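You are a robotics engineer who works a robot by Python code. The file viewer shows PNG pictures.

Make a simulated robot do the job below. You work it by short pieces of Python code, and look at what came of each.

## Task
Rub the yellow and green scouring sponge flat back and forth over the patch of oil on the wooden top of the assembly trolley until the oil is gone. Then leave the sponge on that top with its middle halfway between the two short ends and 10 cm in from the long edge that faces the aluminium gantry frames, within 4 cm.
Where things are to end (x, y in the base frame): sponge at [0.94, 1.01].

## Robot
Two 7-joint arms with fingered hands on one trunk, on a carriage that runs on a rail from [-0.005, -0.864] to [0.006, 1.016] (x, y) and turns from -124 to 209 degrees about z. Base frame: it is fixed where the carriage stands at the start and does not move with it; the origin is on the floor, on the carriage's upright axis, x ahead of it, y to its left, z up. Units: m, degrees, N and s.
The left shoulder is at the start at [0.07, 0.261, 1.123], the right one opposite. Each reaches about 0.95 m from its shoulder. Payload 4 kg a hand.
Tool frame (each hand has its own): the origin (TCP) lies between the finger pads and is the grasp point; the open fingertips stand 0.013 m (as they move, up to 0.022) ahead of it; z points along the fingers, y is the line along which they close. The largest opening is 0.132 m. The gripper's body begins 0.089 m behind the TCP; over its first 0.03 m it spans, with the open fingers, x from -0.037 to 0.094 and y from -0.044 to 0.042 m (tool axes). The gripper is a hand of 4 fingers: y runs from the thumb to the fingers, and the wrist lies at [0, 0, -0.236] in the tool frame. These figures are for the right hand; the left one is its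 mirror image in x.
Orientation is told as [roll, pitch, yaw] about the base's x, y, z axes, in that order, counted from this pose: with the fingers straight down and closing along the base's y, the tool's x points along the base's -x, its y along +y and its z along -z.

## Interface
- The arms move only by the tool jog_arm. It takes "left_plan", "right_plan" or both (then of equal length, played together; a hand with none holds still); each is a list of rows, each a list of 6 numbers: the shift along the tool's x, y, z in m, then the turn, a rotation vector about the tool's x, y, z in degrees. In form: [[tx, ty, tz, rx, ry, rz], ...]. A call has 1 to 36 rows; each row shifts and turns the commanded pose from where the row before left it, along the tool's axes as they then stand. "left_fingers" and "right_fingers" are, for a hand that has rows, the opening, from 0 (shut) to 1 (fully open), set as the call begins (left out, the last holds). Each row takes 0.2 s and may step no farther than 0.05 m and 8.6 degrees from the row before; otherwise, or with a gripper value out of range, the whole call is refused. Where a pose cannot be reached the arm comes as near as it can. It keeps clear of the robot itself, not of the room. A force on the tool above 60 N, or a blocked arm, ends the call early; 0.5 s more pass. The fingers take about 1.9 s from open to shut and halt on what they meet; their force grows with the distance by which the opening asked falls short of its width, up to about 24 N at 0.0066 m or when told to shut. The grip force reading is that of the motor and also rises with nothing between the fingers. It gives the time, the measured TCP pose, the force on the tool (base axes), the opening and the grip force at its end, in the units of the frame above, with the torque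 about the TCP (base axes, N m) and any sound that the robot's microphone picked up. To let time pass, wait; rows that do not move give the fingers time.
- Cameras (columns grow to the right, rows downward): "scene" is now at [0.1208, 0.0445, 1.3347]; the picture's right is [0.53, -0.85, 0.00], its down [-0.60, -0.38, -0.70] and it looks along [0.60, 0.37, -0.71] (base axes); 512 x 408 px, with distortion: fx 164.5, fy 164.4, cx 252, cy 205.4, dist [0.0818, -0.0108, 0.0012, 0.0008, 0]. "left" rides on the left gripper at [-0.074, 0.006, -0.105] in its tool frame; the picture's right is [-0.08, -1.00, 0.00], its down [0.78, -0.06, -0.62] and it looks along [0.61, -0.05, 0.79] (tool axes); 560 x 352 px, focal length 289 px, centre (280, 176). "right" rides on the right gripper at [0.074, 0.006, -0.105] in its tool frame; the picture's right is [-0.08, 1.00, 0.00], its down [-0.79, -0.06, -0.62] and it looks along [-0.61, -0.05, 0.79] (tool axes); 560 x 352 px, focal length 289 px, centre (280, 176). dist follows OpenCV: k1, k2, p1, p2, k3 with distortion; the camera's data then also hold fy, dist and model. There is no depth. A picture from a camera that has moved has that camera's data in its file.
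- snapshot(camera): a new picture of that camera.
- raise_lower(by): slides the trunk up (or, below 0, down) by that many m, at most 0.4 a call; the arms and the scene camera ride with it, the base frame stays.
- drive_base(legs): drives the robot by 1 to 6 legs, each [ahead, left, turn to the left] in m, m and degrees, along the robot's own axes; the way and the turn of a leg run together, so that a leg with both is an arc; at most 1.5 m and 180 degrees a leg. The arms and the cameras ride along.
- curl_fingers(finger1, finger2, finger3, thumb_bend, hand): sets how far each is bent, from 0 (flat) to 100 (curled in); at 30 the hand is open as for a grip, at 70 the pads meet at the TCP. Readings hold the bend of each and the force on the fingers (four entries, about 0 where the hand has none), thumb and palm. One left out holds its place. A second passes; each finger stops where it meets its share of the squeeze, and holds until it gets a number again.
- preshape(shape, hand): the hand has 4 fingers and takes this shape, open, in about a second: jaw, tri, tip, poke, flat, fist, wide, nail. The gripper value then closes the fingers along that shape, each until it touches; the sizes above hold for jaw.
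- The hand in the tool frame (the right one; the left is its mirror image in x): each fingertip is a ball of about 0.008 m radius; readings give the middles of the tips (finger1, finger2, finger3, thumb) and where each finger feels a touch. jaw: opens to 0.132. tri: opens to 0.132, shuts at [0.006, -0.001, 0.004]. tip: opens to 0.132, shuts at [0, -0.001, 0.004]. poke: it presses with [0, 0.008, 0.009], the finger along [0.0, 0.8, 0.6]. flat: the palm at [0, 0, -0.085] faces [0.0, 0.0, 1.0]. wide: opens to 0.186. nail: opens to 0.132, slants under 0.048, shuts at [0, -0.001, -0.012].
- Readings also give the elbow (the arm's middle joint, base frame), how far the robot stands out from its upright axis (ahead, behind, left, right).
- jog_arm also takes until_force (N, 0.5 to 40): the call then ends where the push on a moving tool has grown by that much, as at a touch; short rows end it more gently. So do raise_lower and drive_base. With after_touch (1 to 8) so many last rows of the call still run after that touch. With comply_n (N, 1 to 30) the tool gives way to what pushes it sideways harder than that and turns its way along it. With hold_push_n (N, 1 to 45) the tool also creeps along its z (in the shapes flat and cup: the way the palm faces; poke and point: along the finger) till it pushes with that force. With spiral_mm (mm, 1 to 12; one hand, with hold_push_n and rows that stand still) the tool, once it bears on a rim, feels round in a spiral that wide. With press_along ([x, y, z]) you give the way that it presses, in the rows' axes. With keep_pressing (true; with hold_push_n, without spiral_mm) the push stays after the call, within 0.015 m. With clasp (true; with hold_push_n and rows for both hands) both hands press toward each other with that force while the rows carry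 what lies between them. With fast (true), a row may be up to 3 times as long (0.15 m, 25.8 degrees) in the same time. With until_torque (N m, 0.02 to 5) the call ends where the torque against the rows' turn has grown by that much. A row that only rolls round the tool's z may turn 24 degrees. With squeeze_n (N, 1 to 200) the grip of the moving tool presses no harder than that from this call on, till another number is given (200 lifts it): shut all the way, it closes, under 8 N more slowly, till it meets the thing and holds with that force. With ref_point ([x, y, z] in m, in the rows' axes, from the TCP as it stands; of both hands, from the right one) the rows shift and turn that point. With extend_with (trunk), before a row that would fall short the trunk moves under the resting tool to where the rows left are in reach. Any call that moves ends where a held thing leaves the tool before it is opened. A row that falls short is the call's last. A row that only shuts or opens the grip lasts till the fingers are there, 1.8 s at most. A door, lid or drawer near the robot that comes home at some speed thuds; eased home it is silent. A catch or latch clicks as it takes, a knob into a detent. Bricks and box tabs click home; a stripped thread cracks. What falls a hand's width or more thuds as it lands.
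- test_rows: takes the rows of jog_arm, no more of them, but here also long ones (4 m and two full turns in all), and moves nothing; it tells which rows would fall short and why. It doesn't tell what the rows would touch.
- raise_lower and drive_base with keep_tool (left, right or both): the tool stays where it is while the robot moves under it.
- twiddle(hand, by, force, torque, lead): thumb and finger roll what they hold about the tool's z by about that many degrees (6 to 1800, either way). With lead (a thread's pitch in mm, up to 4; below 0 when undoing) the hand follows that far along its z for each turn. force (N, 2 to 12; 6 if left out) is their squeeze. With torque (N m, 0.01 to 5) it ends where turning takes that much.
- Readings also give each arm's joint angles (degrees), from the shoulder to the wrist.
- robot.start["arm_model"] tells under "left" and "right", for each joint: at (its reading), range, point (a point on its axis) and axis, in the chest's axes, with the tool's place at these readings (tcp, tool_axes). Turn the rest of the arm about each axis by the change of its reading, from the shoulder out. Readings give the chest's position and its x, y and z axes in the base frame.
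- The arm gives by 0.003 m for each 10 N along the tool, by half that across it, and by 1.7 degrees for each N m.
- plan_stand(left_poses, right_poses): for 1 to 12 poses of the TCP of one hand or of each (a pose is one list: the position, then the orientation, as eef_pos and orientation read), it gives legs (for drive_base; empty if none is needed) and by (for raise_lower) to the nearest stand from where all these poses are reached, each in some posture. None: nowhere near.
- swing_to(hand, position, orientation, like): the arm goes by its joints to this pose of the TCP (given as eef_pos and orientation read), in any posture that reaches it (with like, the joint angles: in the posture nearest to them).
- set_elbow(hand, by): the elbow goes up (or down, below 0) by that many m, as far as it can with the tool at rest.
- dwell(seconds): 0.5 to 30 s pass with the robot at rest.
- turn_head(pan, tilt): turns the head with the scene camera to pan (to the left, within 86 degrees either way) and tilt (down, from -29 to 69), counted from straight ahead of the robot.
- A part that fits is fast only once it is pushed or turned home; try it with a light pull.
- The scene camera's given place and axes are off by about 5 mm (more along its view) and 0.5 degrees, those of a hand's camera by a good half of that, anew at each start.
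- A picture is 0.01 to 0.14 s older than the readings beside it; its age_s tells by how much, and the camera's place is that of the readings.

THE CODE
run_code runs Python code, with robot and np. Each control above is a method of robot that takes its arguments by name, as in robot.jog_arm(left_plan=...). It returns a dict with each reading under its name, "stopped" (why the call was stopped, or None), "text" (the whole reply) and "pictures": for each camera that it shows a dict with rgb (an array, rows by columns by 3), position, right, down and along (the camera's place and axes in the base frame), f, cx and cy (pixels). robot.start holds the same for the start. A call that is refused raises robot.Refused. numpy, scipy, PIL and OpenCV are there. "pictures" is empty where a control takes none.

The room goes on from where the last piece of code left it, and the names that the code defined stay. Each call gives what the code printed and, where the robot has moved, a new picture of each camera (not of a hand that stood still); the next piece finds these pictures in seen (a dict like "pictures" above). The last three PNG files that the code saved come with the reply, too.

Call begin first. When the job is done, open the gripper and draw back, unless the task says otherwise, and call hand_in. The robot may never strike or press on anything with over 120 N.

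Request:
begin()

```text
The code runs in /workdir/runs/start0.
t: 0.0
left_eef_pos: [0.3642, 0.3996, 1.0525]
left_orientation: [0.0, -0.2, 0.0]
left_contact_force: [0.1, -0.3, -0.5]
left_moment: [0.04, 0.01, -0.03]
left_gripper_width: 0.132
left_grasp_force: 0.1
left_shape: jaw
left_bend: [30.0, 30.0, 30.0, 30.0]
left_finger forces: [0.0, 0.0, 0.0, 0.0, 0.1, 0.1]
left_fingertips: [[-0.0229, 0.0744, 0.0047], [0.0001, 0.074, 0.0049], [0.0219, 0.0741, 0.0056], [-0.0005, -0.0759, 0.0043]]
left_joint angles: [92.8, 79.3, -63.7, 117.6, -75.1, 115.2, -48.3]
left_elbow: [0.1654, 0.6216, 1.1427]
right_eef_pos: [0.669, 0.0175, 1.0465]
right_orientation: [0.0, 0.0, 0.0]
right_contact_force: [0.0, 0.0, -0.4]
right_moment: [-0.01, -0.01, -0.01]
right_gripper_width: 0.1319
right_grasp_force: 0.1
right_shape: jaw
right_bend: [30.0, 30.0, 30.0, 30.0]
right_finger forces: [0.0, 0.1, 0.1, 0.1, 0.0, 0.1]
right_fingertips: [[0.0228, 0.0743, 0.005], [0.0011, 0.0741, 0.0048], [-0.023, 0.0745, 0.0051], [-0.0002, -0.0747, 0.0042]]
right_joint angles: [91.8, -5.4, -61.0, 57.9, 75.2, -115.2, -29.6]
right_elbow: [0.4374, -0.2007, 1.1476]
trunk travel left (down, up): [-0.6, 0.34]
robot x, y, heading: [0.0004, 0.0015, -0.0]
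stands out: [0.718, 0.219, 1.227, 1.075]
chest position: [0.0002, -0.0001, 1.124]
chest axes: [[1.0, 0.0, 0.0], [0.0, 1.0, 0.0], [0.0, 0.0, 1.0]]
head pan, tilt: [32.2, 45.3]
at 0 s; pictures: scene, right, left
```

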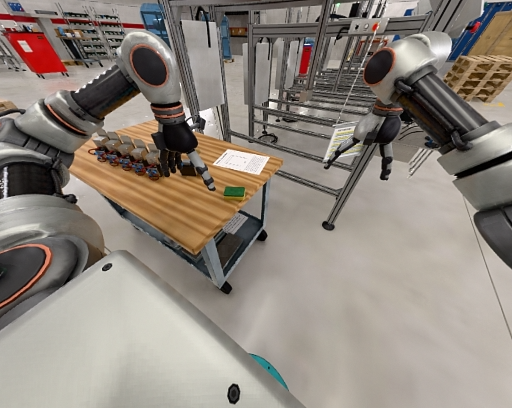

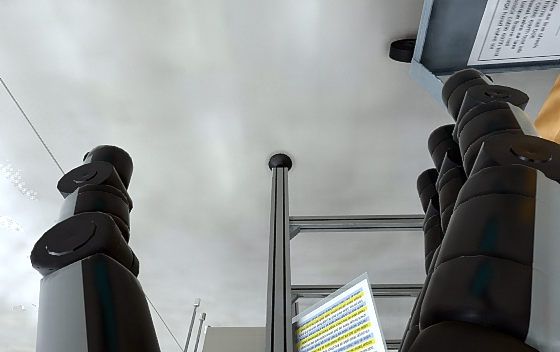

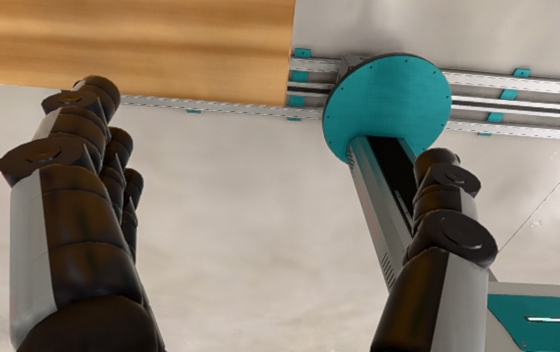

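```python
from PIL import Image
import cv2, json
s=robot.start
print(s.keys())
for k,p in s['pictures'].items():
    print(k,{a:(b if a!='rgb' else b.shape) for a,b in p.items()})
print(json.dumps(s['arm_model'],default=str))
def save(p,name,crop=None,z=2):
    im=Image.fromarray(p['rgb'] if isinstance(p,dict) else p)
    if crop: im=im.crop(crop)
    im=im.resize((int(im.width*z),int(im.height*z)),Image.LANCZOS); im.save(name)
save(s['pictures']['scene'],'a.png',(50,90,320,310),4)
```

```text
dict_keys(['stopped', 'text', 't', 'left_eef_pos', 'left_orientation', 'left_contact_force', 'left_moment', 'left_gripper_width', 'left_grasp_force', 'left_shape', 'left_bend', 'left_finger forces', 'left_fingertips', 'left_joint angles', 'left_elbow', 'right_eef_pos', 'right_orientation', 'right_contact_force', 'right_moment', 'right_gripper_width', 'right_grasp_force', 'right_shape', 'right_bend', 'right_finger forces', 'right_fingertips', 'right_joint angles', 'right_elbow', 'trunk travel left (down, up)', 'robot x, y, heading', 'stands out', 'chest position', 'chest axes', 'head pan, tilt', 'pictures', 'arm_model'])
scene {'position': array([0.1208, 0.0445, 1.3347]), 'right': array([ 0.5323, -0.8466,  0.    ]), 'down': array([-0.6013, -0.3781, -0.7039]), 'along': array([ 0.5959,  0.3746, -0.7103]), 'f': 164.5, 'cx': 252.0, 'cy': 205.4, 'fy': 164.4, 'dist': array([ 0.0818, -0.0108,  0.0012,  0.0008,  0.    ]), 'model': 'radial', 'age_s': 0.112, 'rgb': (408, 512, 3)}
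right {'position': array([0.595 , 0.023 , 1.1507]), 'right': array([ 0.0769,  0.997 , -0.0021]), 'down': array([ 0.7838, -0.0592,  0.6182]), 'along': array([ 0.6163, -0.0493, -0.786 ]), 'f': 289.3, 'cx': 280.0, 'cy': 176.0, 'age_s': 0.094, 'rgb': (352, 560, 3)}
left {'position': array([0.4383, 0.4049, 1.1584]), 'right': array([ 7.75e-02, -9.97e-01, -9.00e-04]), 'down': array([-0.7846, -0.0616,  0.617 ]), 'along': array([-0.6151, -0.0471, -0.787 ]), 'f': 289.3, 'cx': 280.0, 'cy': 176.0, 'age_s': 0.112, 'rgb': (352, 560, 3)}
{"left": {"at": [92.75, 79.34, -63.73, 117.57, -75.14, 115.16, -48.3], "range": [[-66.0, 170.0], [-23.0, 147.0], [-147.0, 147.0], [2.0, 144.0], [-164.0, 164.0], [-115.0, 115.0], [-172.0, 172.0]], "point": [[0.07, 0.1879, 0.0], [0.07, 0.261, 0.0], [0.0907, 0.3709, 0.001], [0.1658, 0.622, 0.0185], [0.2548, 0.5832, 0.0707], [0.3636, 0.3996, 0.1663], [0.3636, 0.3996, 0.1113]], "axis": [[0.0, -1.0, 0.0], [-0.048, 0.0, 0.9988], [-0.1848, -0.9827, -0.0089], [0.4774, -0.0819, -0.8748], [-0.6759, 0.602, -0.4252], [0.6651, 0.7467, 0.0], [-0.0001, 0.0001, 1.0]], "slides": [false, false, false, false, false, false, false], "tcp": [0.3636, 0.3996, -0.0701], "tool_axes": [[-1.0, -0.0001, -0.0001], [-0.0001, 1.0, -0.0001], [0.0001, -0.0001, -1.0]]}, "right": {"at": [91.76, -5.36, -60.99, 57.87, 75.25, -115.16, -29.61], "range": [[-66.0, 170.0], [-23.0, 147.0], [-147.0, 147.0], [2.0, 144.0], [-164.0, 164.0], [-115.0, 115.0], [-172.0, 172.0]], "point": [[0.07, -0.1879, 0.0], [0.07, -0.261, 0.0], [0.1813, -0.2506, 0.0034], [0.4378, -0.1989, 0.0265], [0.5131, -0.1278, 0.0642], [0.6699, 0.0171, 0.1596], [0.6699, 0.017, 0.1046]], "axis": [[0.0, -1.0, 0.0], [0.0307, 0.0, -0.9995], [0.9952, 0.0935, 0.0305], [0.0185, -0.4829, 0.8755], [0.4475, 0.787, 0.4246], [0.8693, -0.4942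, -0.0001], [-0.0004, -0.0005, -1.0]], "slides": [false, false, false, false, false, false, false], "tcp": [0.6698, 0.017, -0.0768], "tool_axes": [[-1.0, 0.0001, 0.0004], [0.0001, 1.0, -0.0005], [-0.0004, -0.0005, -1.0]]}}
at 0 s; pictures: a.png
```

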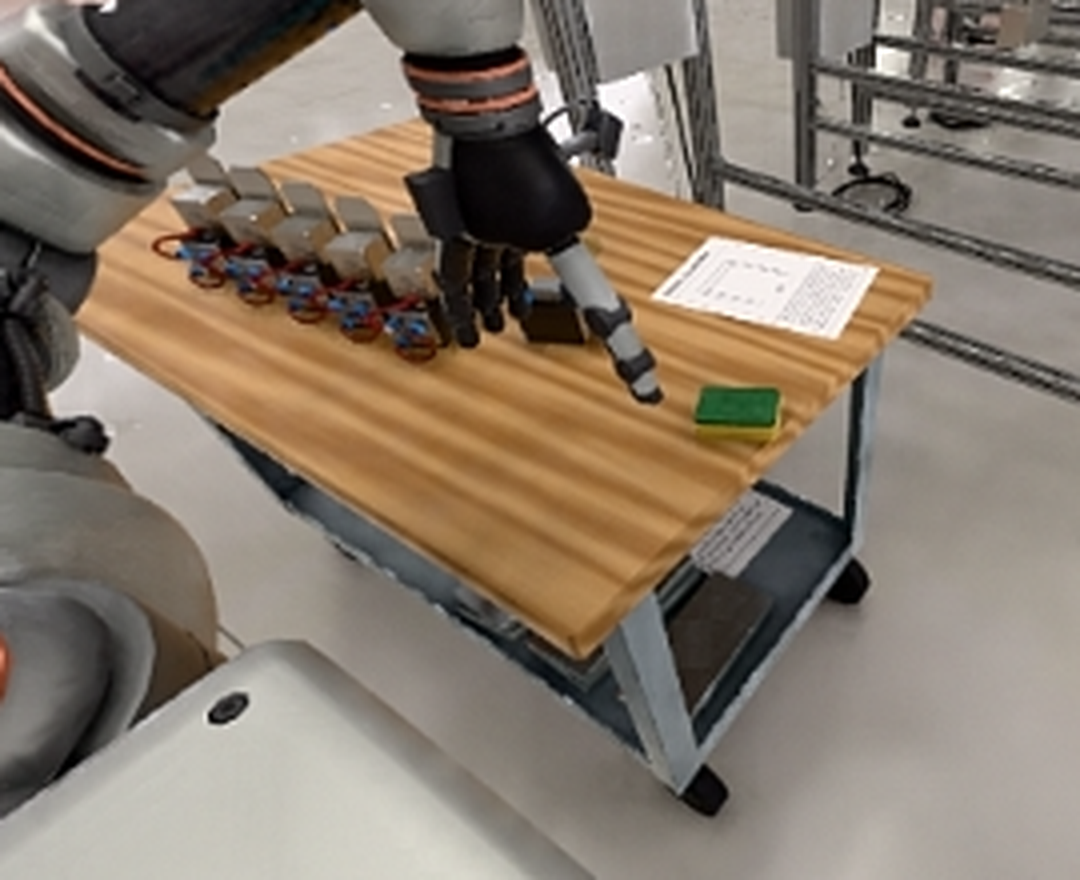

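```python
from scipy.spatial.transform import Rotation as Rot
np.set_printoptions(precision=4,suppress=True)
def ray(p,u,v):
    if 'dist' in p and p['dist'] is not None:
        K=np.array([[p['f'],0,p['cx']],[0,p.get('fy',p['f']),p['cy']],[0,0,1]])
        x,y=cv2.undistortPointsIter(np.array([[[u,v]]],float),K,np.array(p['dist']),None,None,(3,100,1e-9))[0,0]
    else:
        x,y=(u-p['cx'])/p['f'],(v-p['cy'])/p['f']
    d=np.array(p['along'])+x*np.array(p['right'])+y*np.array(p['down'])
    return np.array(p['position']),d/np.linalg.norm(d)
def onz(p,u,v,z):
    o,d=ray(p,u,v); return o+d*(z-o[2])/d[2]
def tri(*rs):
    A=np.zeros((3,3));b=np.zeros(3)
    for o,d in rs:
        M=np.eye(3)-np.outer(d,d);A+=M;b+=M@o
    X=np.linalg.solve(A,b)
    return X,[np.linalg.norm(np.cross(X-o,d)) for o,d in rs]
def proj(p,X):
    X=np.atleast_2d(X)-np.array(p['position'])
    c=np.stack([X@p['right'],X@p['down'],X@p['along']],1)
    x=c[:,0]/c[:,2];y=c[:,1]/c[:,2]
    if 'dist' in p:
        k1,k2,p1,p2,k3=p['dist'];r2=x*x+y*y
        s_=1+k1*r2+k2*r2**2+k3*r2**3
        x,y=x*s_+2*p1*x*y+p2*(r2+2*x*x),y*s_+p1*(r2+2*y*y)+2*p2*x*y
    return np.stack([p['cx']+p['f']*x,p['cy']+p.get('fy',p['f'])*y],1)
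P0=s['pictures']
print(tri(ray(P0['scene'],50+582/4,90+645/4),ray(P0['left'],285,105)))
for z in [0.75,0.8,0.85,0.9]:
    print(z,[onz(P0['scene'],50+u/4,90+v/4,z) for u,v in [(582,645),(932,280),(737,405),(420,120)]])
```

```text
(array([0.2722, 0.3843, 0.7859]), [np.float64(0.0014697279500298064), np.float64(0.0014697279500297828)])
0.75 [array([0.283 , 0.4052, 0.75  ]), array([1.0926, 0.4061, 0.75  ]), array([0.6519, 0.493 , 0.75  ]), array([1.0903, 1.7457, 0.75  ])]
0.8 [array([0.2692, 0.3743, 0.8   ]), array([1.0095, 0.3752, 0.8   ]), array([0.6065, 0.4546, 0.8   ]), array([1.0074, 1.6002, 0.8   ])]
0.85 [array([0.2553, 0.3435, 0.85  ]), array([0.9264, 0.3443, 0.85  ]), array([0.5611, 0.4163, 0.85  ]), array([0.9245, 1.4548, 0.85  ])]
0.9 [array([0.2414, 0.3127, 0.9   ]), array([0.8433, 0.3134, 0.9   ]), array([0.5157, 0.3779, 0.9   ]), array([0.8416, 1.3093, 0.9   ])]
at 0 s; pictures: none, as the robot has not moved
```

```python
r=robot.turn_head(pan=55,tilt=20)
print(r['text'])
p=robot.snapshot(camera='scene')
print(p.keys())
p=p['pictures']['scene']; save(p,'a.png',None,2.2)
```

```text
t: 1.3
left_eef_pos: [0.3642, 0.3996, 1.0525]
left_orientation: [0.0, -0.2, 0.0]
left_contact_force: [1.3, 0.5, 0.4]
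left_moment: [-0.02, 0.02, -0.03]
left_gripper_width: 0.132
left_grasp_force: 0.0
left_shape: jaw
left_bend: [30.0, 30.0, 30.0, 30.0]
left_finger forces: [0.0, 0.1, 0.1, 0.1, 0.0, 0.0]
left_fingertips: [[-0.0229, 0.0744, 0.0047], [0.0001, 0.074, 0.0049], [0.0219, 0.0741, 0.0056], [-0.0005, -0.0759, 0.0043]]
left_joint angles: [92.8, 79.3, -63.7, 117.6, -75.1, 115.2, -48.3]
left_elbow: [0.1654, 0.6216, 1.1427]
right_eef_pos: [0.669, 0.0175, 1.0464]
right_orientation: [0.0, 0.0, 0.0]
right_contact_force: [0.0, 0.4, 0.0]
right_moment: [0.03, -0.01, 0.0]
right_gripper_width: 0.1319
right_grasp_force: 0.0
right_shape: jaw
right_bend: [30.0, 30.0, 30.0, 30.0]
right_finger forces: [0.1, 0.1, 0.0, 0.1, 0.0, 0.1]
right_fingertips: [[0.0228, 0.0743, 0.005], [0.0011, 0.0741, 0.0048], [-0.023, 0.0745, 0.0051], [-0.0002, -0.0747, 0.0042]]
right_joint angles: [91.8, -5.4, -61.0, 57.9, 75.2, -115.2, -29.6]
right_elbow: [0.4374, -0.2007, 1.1476]
trunk travel left (down, up): [-0.6, 0.34]
robot x, y, heading: [0.0004, 0.0015, -0.0]
stands out: [0.718, 0.219, 1.227, 1.075]
chest position: [0.0002, -0.0001, 1.124]
chest axes: [[1.0, 0.0, 0.0], [0.0, 1.0, 0.0], [0.0, 0.0, 1.0]]
head pan, tilt: [55.0, 20.1]
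dict_keys(['stopped', 'text', 'taken', 'pictures'])
at 1 s; pictures: scene, a.png
```

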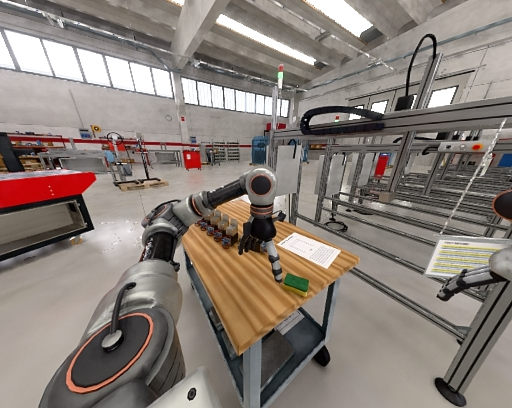

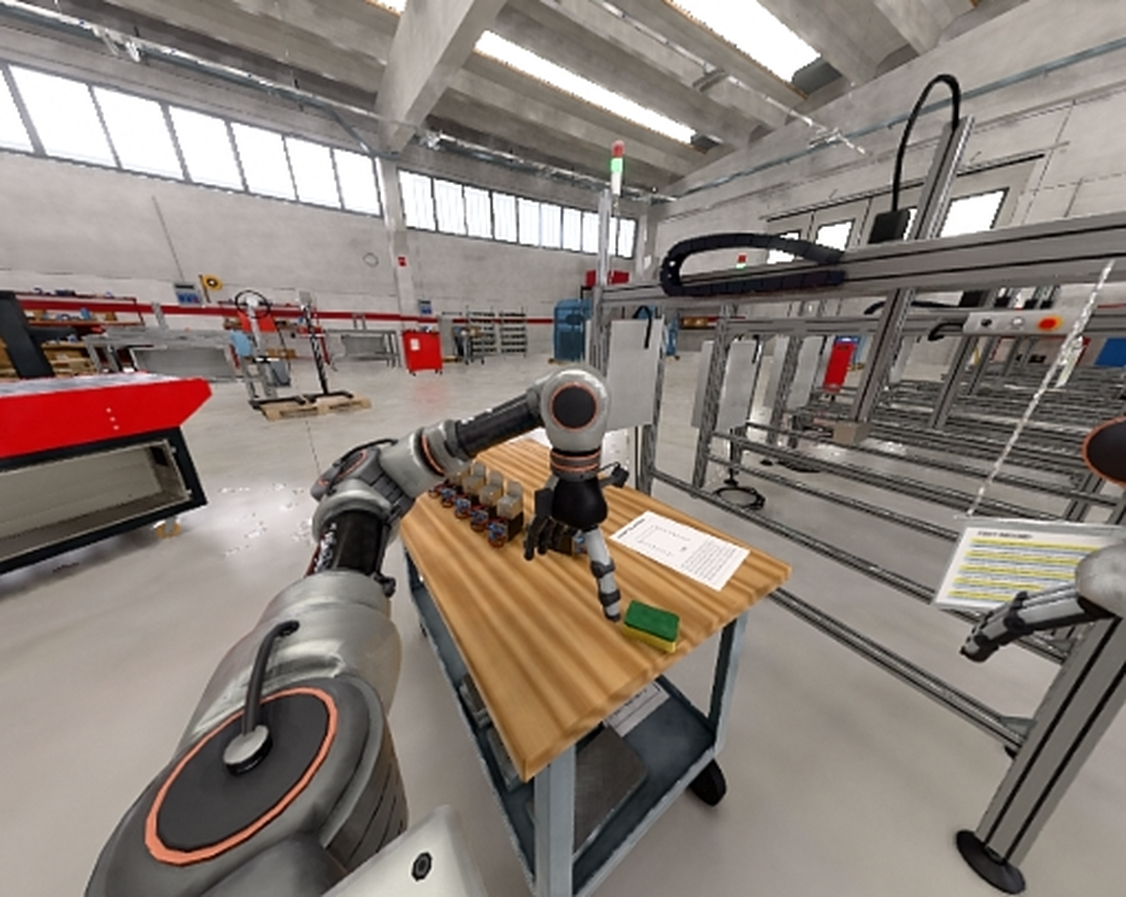

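```python
def st(r,h=('left','right')):
    print('t',r['t'],'stopped',r['stopped'],'base',r['robot x, y, heading'],'chest',r['chest position'])
    for a in h:
        print(a,r[a+'_eef_pos'],r[a+'_orientation'],'F',r[a+'_contact_force'],'M',r[a+'_moment'],'w',r[a+'_gripper_width'],'g',r[a+'_grasp_force'],'q',r[a+'_joint angles'],'elb',r[a+'_elbow'])
def snap(c): return robot.snapshot(camera=c)['pictures'][c]
r=robot.drive_base(legs=[[0,0.6,0]]); st(r)
r=robot.turn_head(pan=20,tilt=42)
P1={c:snap(c) for c in ['scene','left','right']}
save(P1['scene'],'a.png',(100,60,420,330),3.5)
```

```text
t 5.3 stopped None base [0.0047, 0.6005, -0.1] chest [0.004, 0.5975, 1.1231]
left [0.3671, 0.9978, 1.0533] [0.0, -0.2, -0.1] F [-0.5, -0.2, 0.2] M [0.0, -0.01, -0.01] w 0.132 g 0.1 q [92.8, 79.3, -63.7, 117.6, -75.1, 115.2, -48.3] elb [0.1674, 1.2199, 1.14]
right [0.6737, 0.6136, 1.0451] [0.0, 0.0, -0.1] F [0.6, -0.2, -0.2] M [-0.01, 0.0, 0.05] w 0.1319 g 0.1 q [91.8, -5.4, -61.0, 57.9, 75.2, -115.2, -29.6] elb [0.4426, 0.3999, 1.1487]
at 7 s; pictures: scene, right, left, a.png
```

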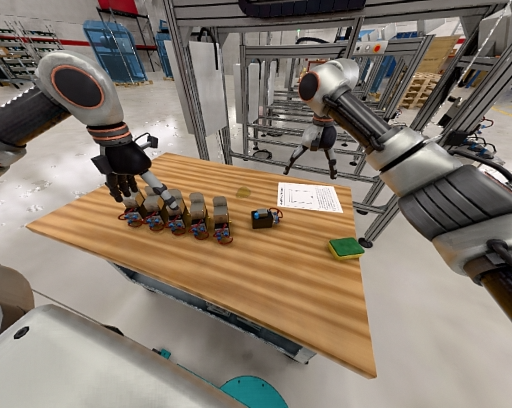

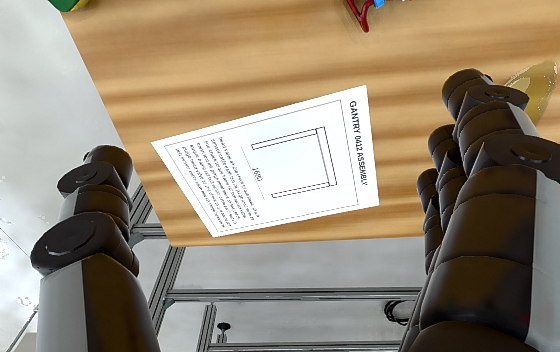

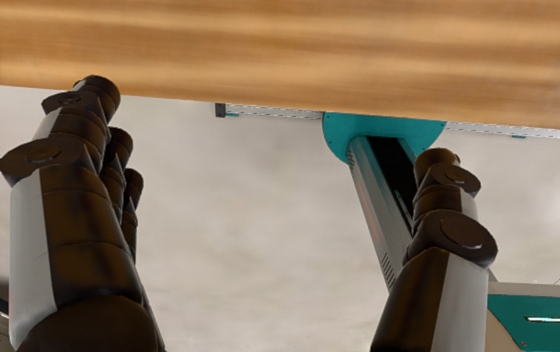

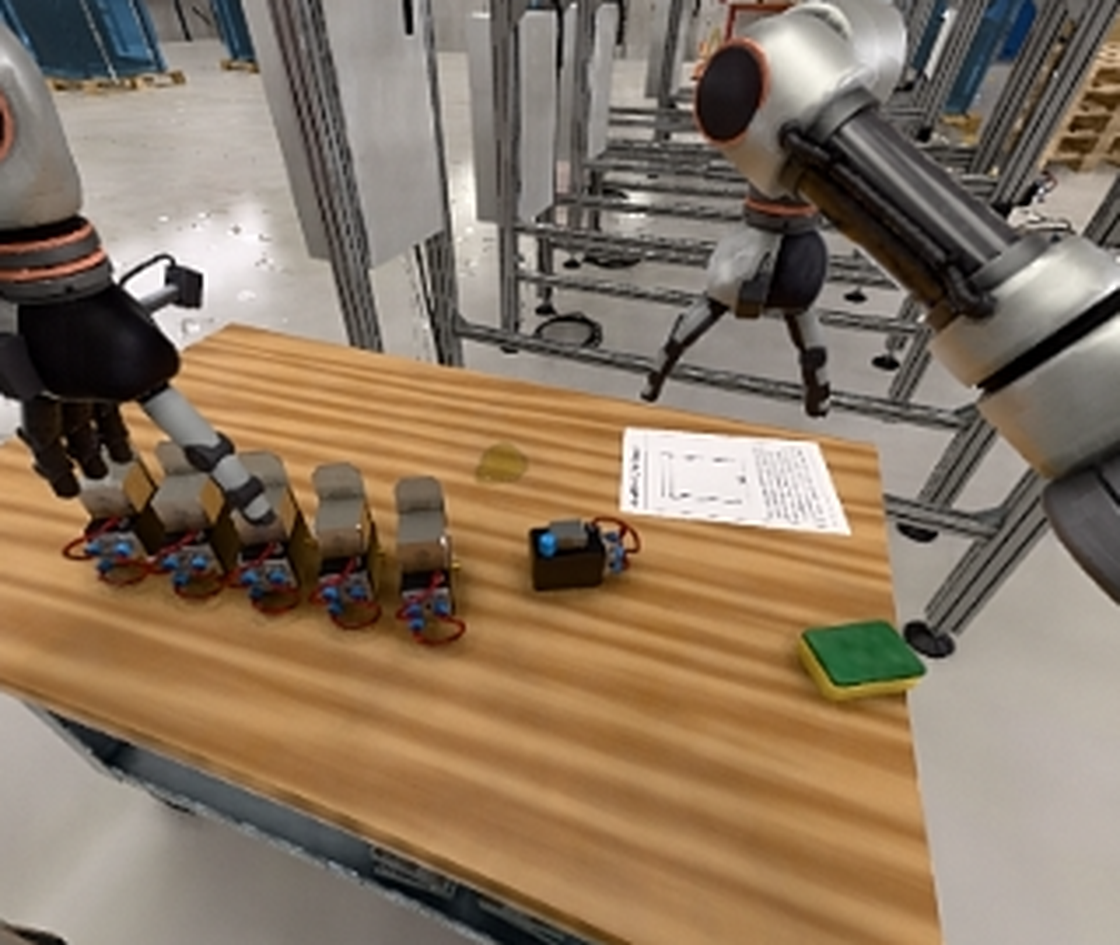

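```python
S=P1['scene'];Rr=P1['right']
def cs(u,v): return (100+u/3.5-0.36,60+v/3.5-0.36)
for nm,a,b in [('paper far left',(624,429),(380,206)),('paper near left',(619,511),(366,85)),('paper near right',(850,533),(150,142)),('paper far right',(817,442),(213,237)),('corner',(876,445),(171,247))]:
    print(nm,tri(ray(S,*cs(*a)),ray(Rr,*b)))
Z=0.785
for nm,a in [('oil',(502,463)),('oil l',(474,466)),('oil r',(528,460)),('oil f',(503,444)),('oil n',(498,484)),('far left corner',(230,324)),('box',(535,590)),('box',(603,586)),('part',(440,640))]:
    print(nm,onz(S,*cs(*a),Z))
for a in [(800,631),(884,620),(926,672),(836,686)]:
    print('sp',onz(S,*cs(*a),Z+0.03))
print(onz(S,26,226,Z),onz(S,375,376,Z))
```

```text
paper far left (array([0.9683, 0.7658, 0.7803]), [np.float64(0.0017868399692715247), np.float64(0.001786839969271373)])
paper near left (array([0.7422, 0.7182, 0.7943]), [np.float64(0.0016833355975265528), np.float64(0.0016833355975263433)])
paper near right (array([0.7944, 0.4257, 0.8044]), [np.float64(0.002567603847085585), np.float64(0.002567603847085481)])
paper far right (array([1.0072, 0.4643, 0.7976]), [np.float64(0.0017761814622606496), np.float64(0.0017761814622605202)])
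corner (array([1.0213, 0.3825, 0.8028]), [np.float64(0.002893928898320128), np.float64(0.0028939288983200677)])
oil [0.8011 0.922  0.785 ]
oil l [0.7789 0.9604 0.785 ]
oil r [0.8225 0.8861 0.785 ]
oil f [0.8493 0.9399 0.785 ]
oil n [0.7506 0.9079 0.785 ]
far left corner [1.0546 1.6568 0.785 ]
box [0.5744 0.7849 0.785 ]
box [0.6097 0.7072 0.785 ]
part [0.4681 0.8623 0.785 ]
sp [0.5966 0.4875 0.815 ]
sp [0.6442 0.4042 0.815 ]
sp [0.5883 0.3719 0.815 ]
sp [0.5391 0.4542 0.815 ]
[0.2835 1.6607 0.785 ] [0.2704 0.3839 0.785 ]
at 7 s; pictures: none, as the robot has not moved
```

```python
R0=np.diag([-1.,1,-1])
def o2R(o): return Rot.from_euler('xyz',o,degrees=True).as_matrix()@R0
def R2o(R): return Rot.from_matrix(R@R0.T).as_euler('xyz',degrees=True)
last=r
def pose(r,h): return np.array(r[h+'_eef_pos']),o2R(r[h+'_orientation'])
def rows_to(p0,Ra,p1,Rb,step=0.03,ang=6,n=None):
    rv=Rot.from_matrix(Ra.T@Rb).as_rotvec(degrees=True)
    if n is None: n=int(max(1,np.ceil(np.linalg.norm(p1-p0)/step),np.ceil(np.linalg.norm(rv)/ang)))
    rows=[];Rc=Ra.copy()
    for i in range(n):
        d=Rc.T@((p1-p0)/n); rows.append([*map(float,d),*map(float,rv/n)])
        Rc=Rc@Rot.from_rotvec(rv/n,degrees=True).as_matrix()
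    return rows
def jog(h,rows,fingers=None,**kw):
    global last
    a={h+'_plan':rows}
    if fingers is not None: a[h+'_fingers']=fingers
    last=robot.jog_arm(**a,**kw); return last
def goto(h,p,o=None,step=0.03,ang=6,fingers=None,test=False,**kw):
    p0,Ra=pose(last,h); Rb=Ra if o is None else (o2R(o) if np.ndim(o)==1 else o)
    rows=rows_to(p0,Ra,np.array(p,float),Rb,step,ang)
    if test: return robot.test_rows(**{h+'_plan':rows})['text']
    return jog(h,rows,fingers,**kw)
print(goto('right',[0.64,0.88,1.0],[0,0,0],test=True))
```

```text
right hand would fall short: row 5, 6, 7, 8, 9, 10 (row 5: joint 2 at its end (1 is at the shoulder); short by 0.02 m and 0.0 degrees; no clear posture reaches the last pose from here; with extend_with the robot looks for a place from which the rows are in reach)
right fingertips at the last pose, as now bent (base frame): [[0.616, 0.953, 0.995], [0.639, 0.953, 0.995], [0.662, 0.953, 0.995], [0.639, 0.804, 0.996]]
at 7 s; pictures: scene
```

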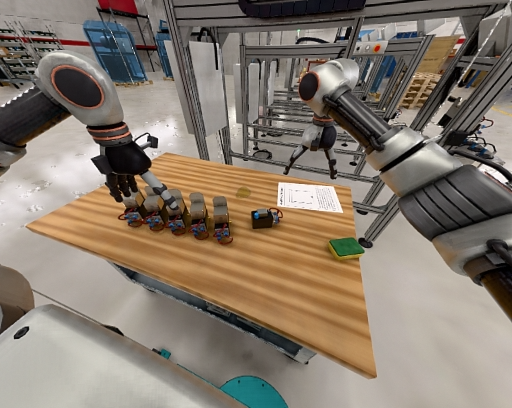

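```python
last=robot.drive_base(legs=[[0,0.3,0]]); st(last)
last=robot.turn_head(pan=5,tilt=42)
P2={c:snap(c) for c in ['scene','right']}
save(P2['right'],'a.png',None,2)
save(P2['scene'],'b.png',(100,100,420,300),3.5)
```

```text
t 9.1 stopped None base [0.006, 0.9017, -0.2] chest [0.0059, 0.8996, 1.1225]
left [0.3697, 1.2991, 1.0532] [0.0, -0.2, -0.1] F [1.3, 0.8, 0.4] M [-0.02, -0.01, 0.04] w 0.132 g 0.1 q [92.8, 79.3, -63.7, 117.6, -75.1, 115.2, -48.3] elb [0.1733, 1.5199, 1.1417]
right [0.6752, 0.916, 1.045] [-0.1, 0.0, -0.2] F [0.2, -0.1, -0.3] M [0.0, -0.02, -0.03] w 0.1319 g 0.1 q [91.8, -5.4, -61.0, 57.9, 75.2, -115.2, -29.6] elb [0.4471, 0.6983, 1.1505]
at 10 s; pictures: scene, right, left, a.png, b.png
```

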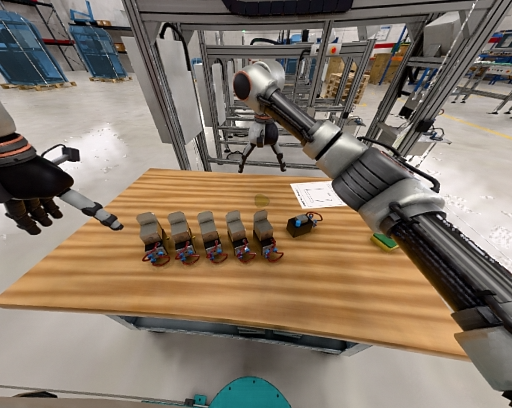

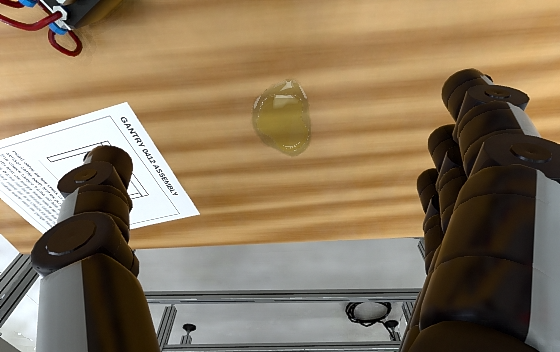

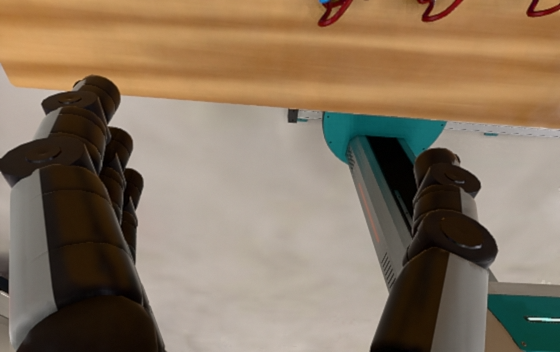

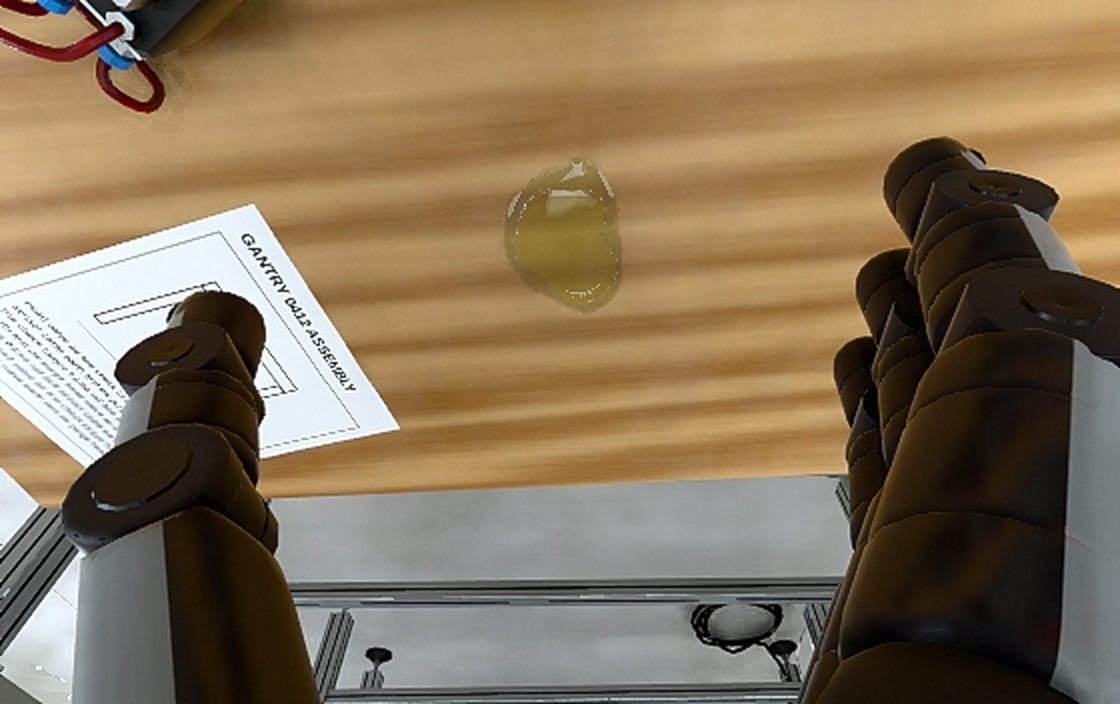

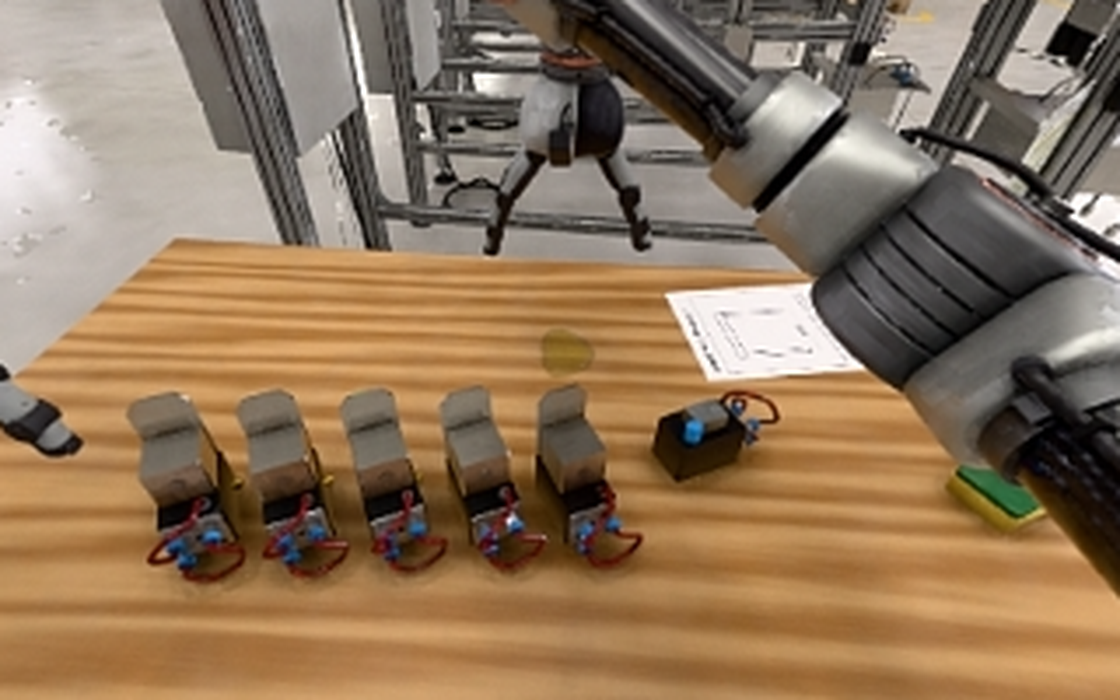

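```python
R2=P2['right'];S2=P2['scene']
print(tri(ray(R2,127.3,102),ray(Rr,366,85)), tri(ray(R2,200,214.5),ray(Rr,380,206)))
Z=0.79
for a in [(578,158),(520,195),(504,235),(525,283),(585,312),(620,280),(617,200),(565,238)]:
    print(a,onz(R2,a[0]/2,a[1]/2,Z))
print('edge',onz(R2,140,249,Z),onz(R2,415,237,Z))
def cs2(u,v): return (100+u/3.5-0.36,100+v/3.5-0.36)
for a,b in [((397,480),(543,391)),((440,478),(583,386))]:
    print(tri(ray(S,*cs(*a)),ray(S2,*cs2(*b))))
print(onz(S2,*cs2(174,239),Z))
```

```text
(array([0.7383, 0.7144, 0.8019]), [np.float64(0.000429255304273662), np.float64(0.0004292553042736888)]) (array([0.9437, 0.7574, 0.8051]), [np.float64(0.0008658426865495629), np.float64(0.0008658426865496324)])
(578, 158) [0.7289 0.9222 0.79  ]
(520, 195) [0.7502 0.8829 0.79  ]
(504, 235) [0.7779 0.8685 0.79  ]
(525, 283) [0.8169 0.8784 0.79  ]
(585, 312) [0.8457 0.9204 0.79  ]
(620, 280) [0.8199 0.9471 0.79  ]
(617, 200) [0.7587 0.946  0.79  ]
(565, 238) [0.7834 0.9099 0.79  ]
edge [1.0432 0.6082 0.79  ] [1.0494 1.1426 0.79  ]
(array([0.5424, 0.9315, 0.9473]), [np.float64(0.0018775917345054823), np.float64(0.0018775917345055307)])
(array([0.5638, 0.8925, 0.9409]), [np.float64(0.0010879142834149134), np.float64(0.001087914283414935)])
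[1.0515 1.6455 0.79  ]
at 10 s; pictures: none, as the robot has not moved
```

```python
for yaw in [-60,0,30,60,90]:
    for nm,ps in [('sponge',[[0.58,0.42,0.83,0,0,yaw],[0.58,0.42,1.0,0,0,yaw]]),('oil',[[0.70,0.91,0.83,0,0,yaw],[0.88,0.91,0.83,0,0,yaw],[0.78,0.91,1.0,0,0,yaw],[0.94,1.01,0.83,0,0,yaw],[0.94,1.01,0.92,0,0,yaw]])]:
        r=robot.plan_stand(right_poses=ps); print(yaw,nm,r['text'])
```

```text
-60 sponge legs: []
by: 0.0
-60 oil legs: [[0.0006, 0.1136, 0.0], [0.0, 0.0, 60.0]]
by: 0.0
0 sponge legs: []
by: 0.0
0 oil legs: [[0.0006, 0.1136, 0.0], [0.0, 0.0, 60.0]]
by: 0.0
30 sponge legs: []
by: 0.0
30 oil legs: [[0.0006, 0.1136, 0.0], [0.0, 0.0, 60.0]]
by: 0.0
60 sponge legs: []
by: 0.0
60 oil legs: [[0.0006, 0.1136, 0.0], [0.0, 0.0, 60.0]]
by: 0.0
90 sponge legs: []
by: 0.0
90 oil legs: [[0.0006, 0.1136, 0.0], [0.0, 0.0, 60.0]]
by: 0.0
at 10 s; pictures: scene
```

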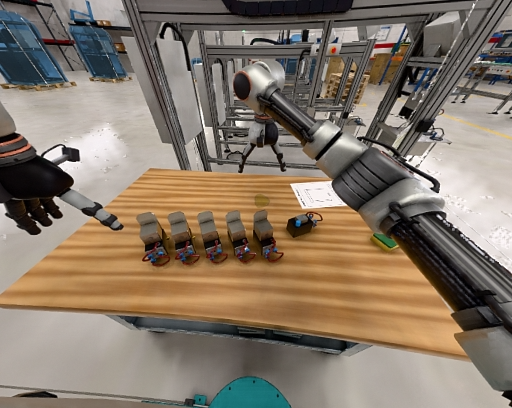

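```python
print(goto('right',[0.53,0.49,1.03],[0,0,-60],test=True))
r=goto('right',[0.53,0.49,1.03],[0,0,-60]); st(r,['right'])
P3={c:snap(c) for c in ['right']}
save(P3['right'],'a.png',None,2)
```

```text
every row is in reach
right fingertips at the last pose, as now bent (base frame): [[0.583, 0.547, 1.026], [0.594, 0.527, 1.026], [0.606, 0.507, 1.026], [0.465, 0.453, 1.027]]
t 13.9 stopped None base [0.006, 0.902, -0.2] chest [0.0054, 0.9018, 1.1233]
right [0.5284, 0.4929, 1.0316] [0.0, -0.1, -59.9] F [0.1, 0.0, 0.1] M [-0.02, 0.01, -0.01] w 0.1319 g 0.0 q [107.4, 65.2, -87.0, 112.8, 104.3, -104.5, 19.2] elb [0.2461, 0.3144, 1.18]
at 14 s; pictures: scene, right, a.png
```

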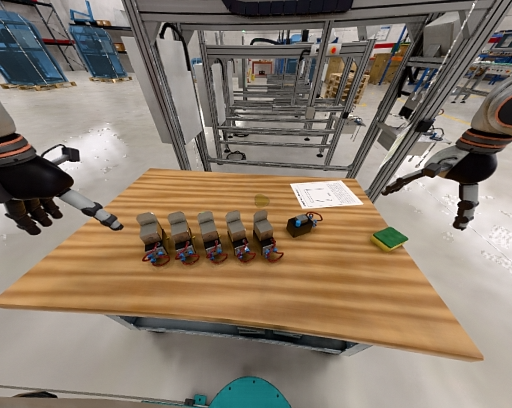

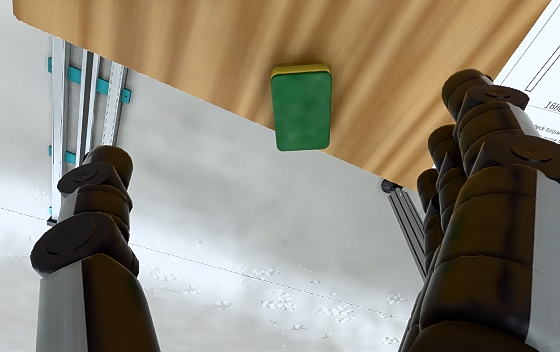

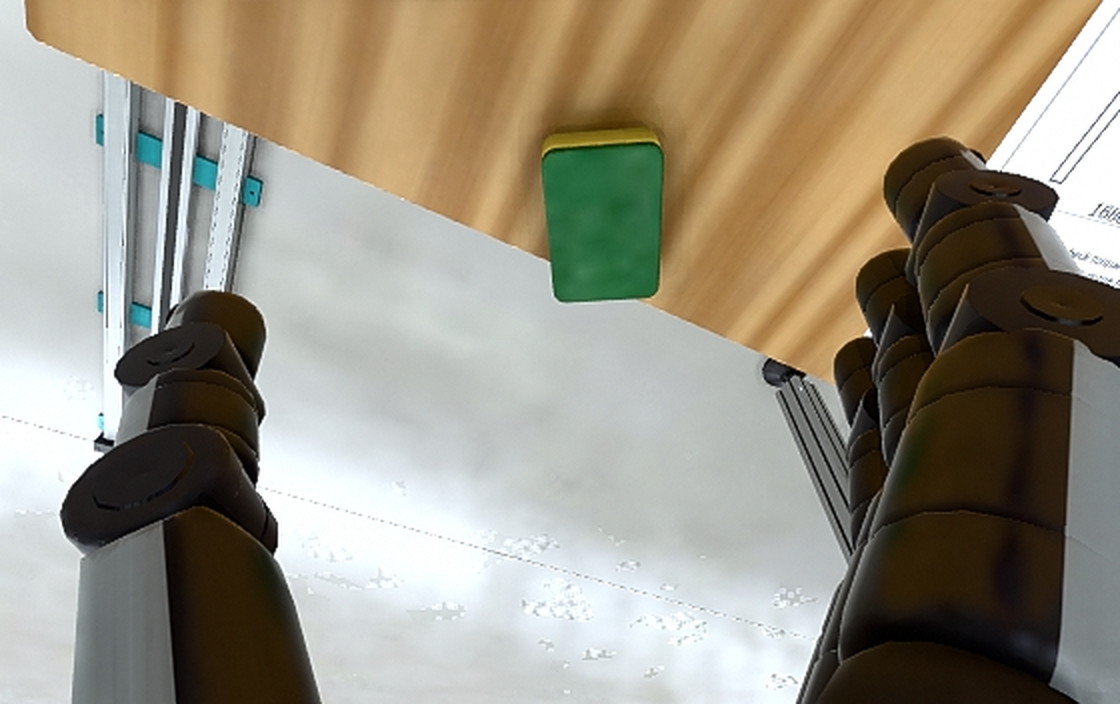

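```python
R3=P3['right']
c3=[(541,150),(664,141),(659,297),(554,303)]
for a in c3: print(onz(R3,a[0]/2,a[1]/2,0.83))
r=goto('right',[0.585,0.445,0.92],[0,0,-60]); st(r,['right'])
R4=snap('right'); save(R4,'a.png',None,2)
```

```text
[0.5328 0.4603 0.83  ]
[0.5891 0.4929 0.83  ]
[0.6383 0.4087 0.83  ]
[0.5807 0.3757 0.83  ]
t 15.4 stopped None base [0.006, 0.9019, -0.2] chest [0.0058, 0.8994, 1.127]
right [0.588, 0.4408, 0.9185] [0.0, 0.1, -60.3] F [0.3, 0.0, 0.9] M [-0.01, -0.02, 0.0] w 0.1319 g 0.0 q [94.9, 63.5, -91.9, 100.9, 92.8, -92.0, 7.5] elb [0.2685, 0.3191, 1.1436]
at 15 s; pictures: scene, right, a.png
```

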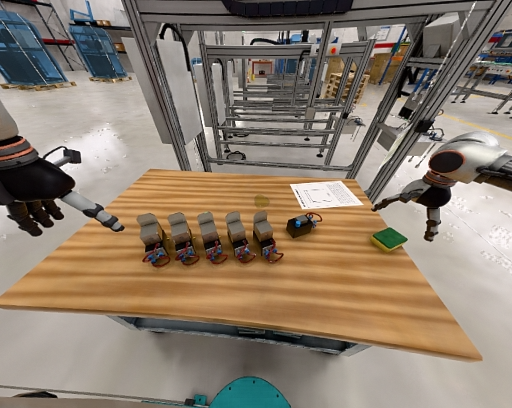

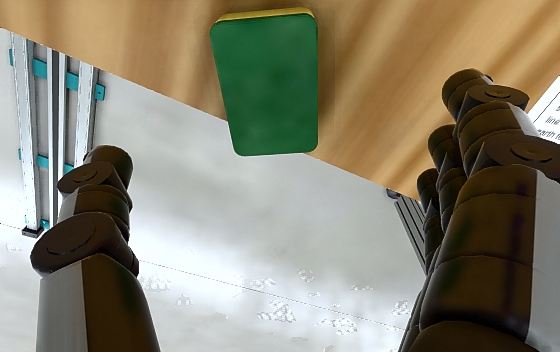

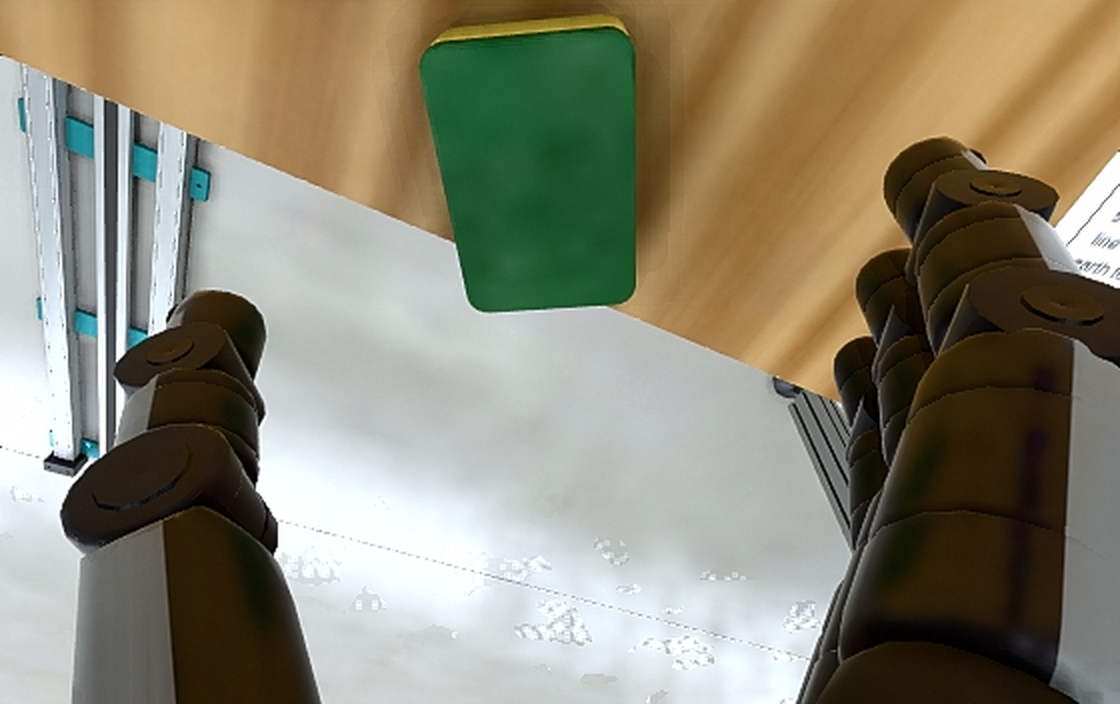

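```python
def green(p):
    hsv=cv2.cvtColor(p['rgb'],cv2.COLOR_RGB2HSV)
    m=((hsv[...,0]>50)&(hsv[...,0]<90)&(hsv[...,1]>90)&(hsv[...,2]>40)).astype(np.uint8)
    cs_,_=cv2.findContours(m,cv2.RETR_EXTERNAL,cv2.CHAIN_APPROX_NONE)
    return max(cs_,key=cv2.contourArea)[:,0]
def rect(p,z):
    pts=np.array([onz(p,u+0.5,v+0.5,z)[:2] for u,v in green(p)],np.float32)
    (c,w,a)=cv2.minAreaRect(pts*1000); return np.round(c,1),np.round(w,1),round(a,1)
for z in [0.82,0.825,0.83,0.835,0.84]:
    print(z,rect(R3,z),rect(R4,z))
print(tri(ray(R3,600/2,128/2),ray(R4,530/2,20/2)))
```

```text
0.82 (array([588.1, 429.8]), array([67.3, 99.6]), 29.8) (array([584.9, 427.9]), array([ 70. , 102.8]), 29.9)
0.825 (array([586.7, 431.9]), array([66.2, 98. ]), 29.8) (array([584.2, 429.9]), array([ 68.3, 100.3]), 29.9)
0.83 (array([585.2, 433.9]), array([65.2, 96.5]), 29.8) (array([583.4, 431.8]), array([66.6, 97.8]), 29.9)
0.835 (array([583.8, 436. ]), array([64.1, 94.9]), 29.8) (array([582.7, 433.8]), array([64.9, 95.3]), 29.9)
0.84 (array([582.4, 438. ]), array([63.1, 93.3]), 29.8) (array([582. , 435.7]), array([63.2, 92.8]), 29.9)
(array([0.5604, 0.476 , 0.8022]), [np.float64(0.0013022745791520264), np.float64(0.001302274579151929)])
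at 15 s; pictures: none, as the robot has not moved
```

```python
r=goto('right',[0.5825,0.4345,0.875],[0,0,-60.1],fingers=0.72,step=0.015)
r=jog('right',[[0]*6]*3); st(r,['right']); print(r['right_fingertips'])
r=goto('right',[0.5825,0.4345,0.86],[0,0,-60.1],step=0.015); st(r,['right'])
save(snap('right'),'a.png',None,2)
```

```text
t 17.1 stopped None base [0.006, 0.9019, -0.2] chest [0.0058, 0.8996, 1.127]
right [0.582, 0.4373, 0.8759] [0.0, 0.0, -59.7] F [1.2, -0.1, -0.3] M [0.0, 0.0, -0.01] w 0.0934 g 0.0 q [90.6, 64.8, -93.0, 102.1, 89.7, -87.5, 6.9] elb [0.2609, 0.3142, 1.1296]
[[0.0239, 0.0546, 0.0048], [0.0006, 0.0547, 0.0053], [-0.0229, 0.0558, 0.005], [-0.0002, -0.0577, 0.0047]]
t 17.9 stopped None base [0.006, 0.9019, -0.2] chest [0.0058, 0.8995, 1.127]
right [0.5802, 0.4339, 0.8616] [0.1, 0.0, -60.4] F [0.0, 0.0, 0.9] M [0.03, 0.04, -0.01] w 0.0934 g 0.1 q [89.0, 65.0, -93.4, 101.8, 88.7, -85.9, 7.0] elb [0.2584, 0.3149, 1.1237]
at 18 s; pictures: scene, right, a.png
```

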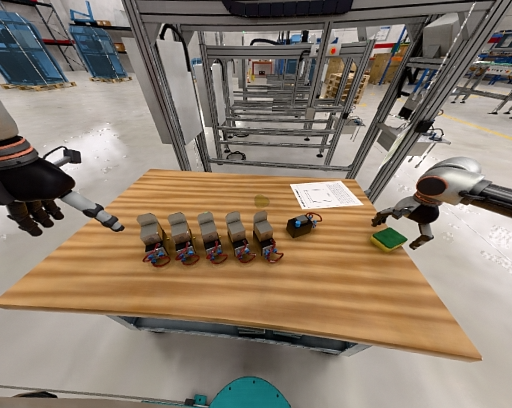

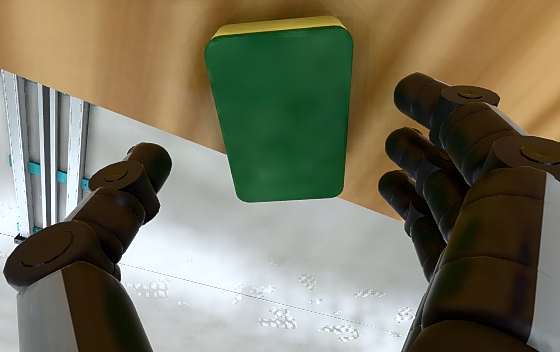

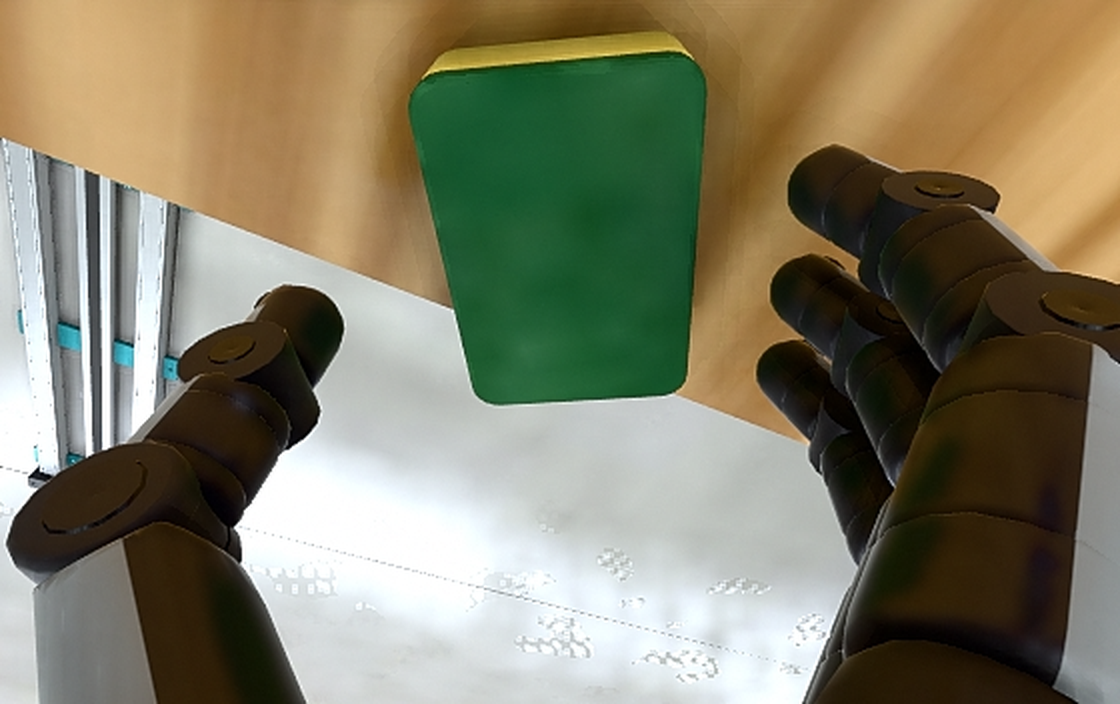

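```python
R5=snap('right')
for z in [0.83,0.835,0.84]: print(z,rect(R5,z))
r=goto('right',[0.583,0.4345,0.83],[0,0,-60.1],step=0.01); st(r,['right'])
r=jog('right',[[0,0,0.002,0,0,0]]*14,until_force=3); st(r,['right']); print(r['right_fingertips'],r['right_finger forces'])
```

```text
0.83 (array([582.4, 434. ]), array([66.5, 98.2]), 29.9)
0.835 (array([581.1, 436.5]), array([64. , 94.6]), 29.9)
0.84 (array([579.8, 439. ]), array([61.6, 91. ]), 29.9)
t 19.2 stopped None base [0.006, 0.9019, -0.2] chest [0.0058, 0.8995, 1.127]
right [0.5842, 0.4353, 0.829] [0.1, 0.0, -60.4] F [1.3, -0.7, -0.7] M [0.03, 0.01, 0.02] w 0.0934 g 0.1 q [85.8, 64.0, -94.1, 100.4, 86.7, -82.6, 6.8] elb [0.2664, 0.3179, 1.1109]
t 21.4 stopped stopped in row 9 (right hand): the force on the tool changed by as much as was asked; the commanded pose now lies on the row's line, as far along as the tool got base [0.006, 0.9019, -0.2] chest [0.0058, 0.8996, 1.127]
right [0.5856, 0.4334, 0.8148] [0.1, 0.0, -60.4] F [0.3, -0.3, -0.2] M [-0.04, 0.03, 0.04] w 0.0934 g 0.0 q [84.1, 63.8, -94.4, 99.9, 85.8, -80.9, 6.6] elb [0.2685, 0.3162, 1.1038]
[[0.0239, 0.0546, 0.0048], [0.0006, 0.0547, 0.0053], [-0.0229, 0.0558, 0.005], [-0.0002, -0.0577, 0.0047]] [0.1, 0.0, 0.1, 0.0, 0.0, 0.1]
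at 21 s; pictures: scene, right
```

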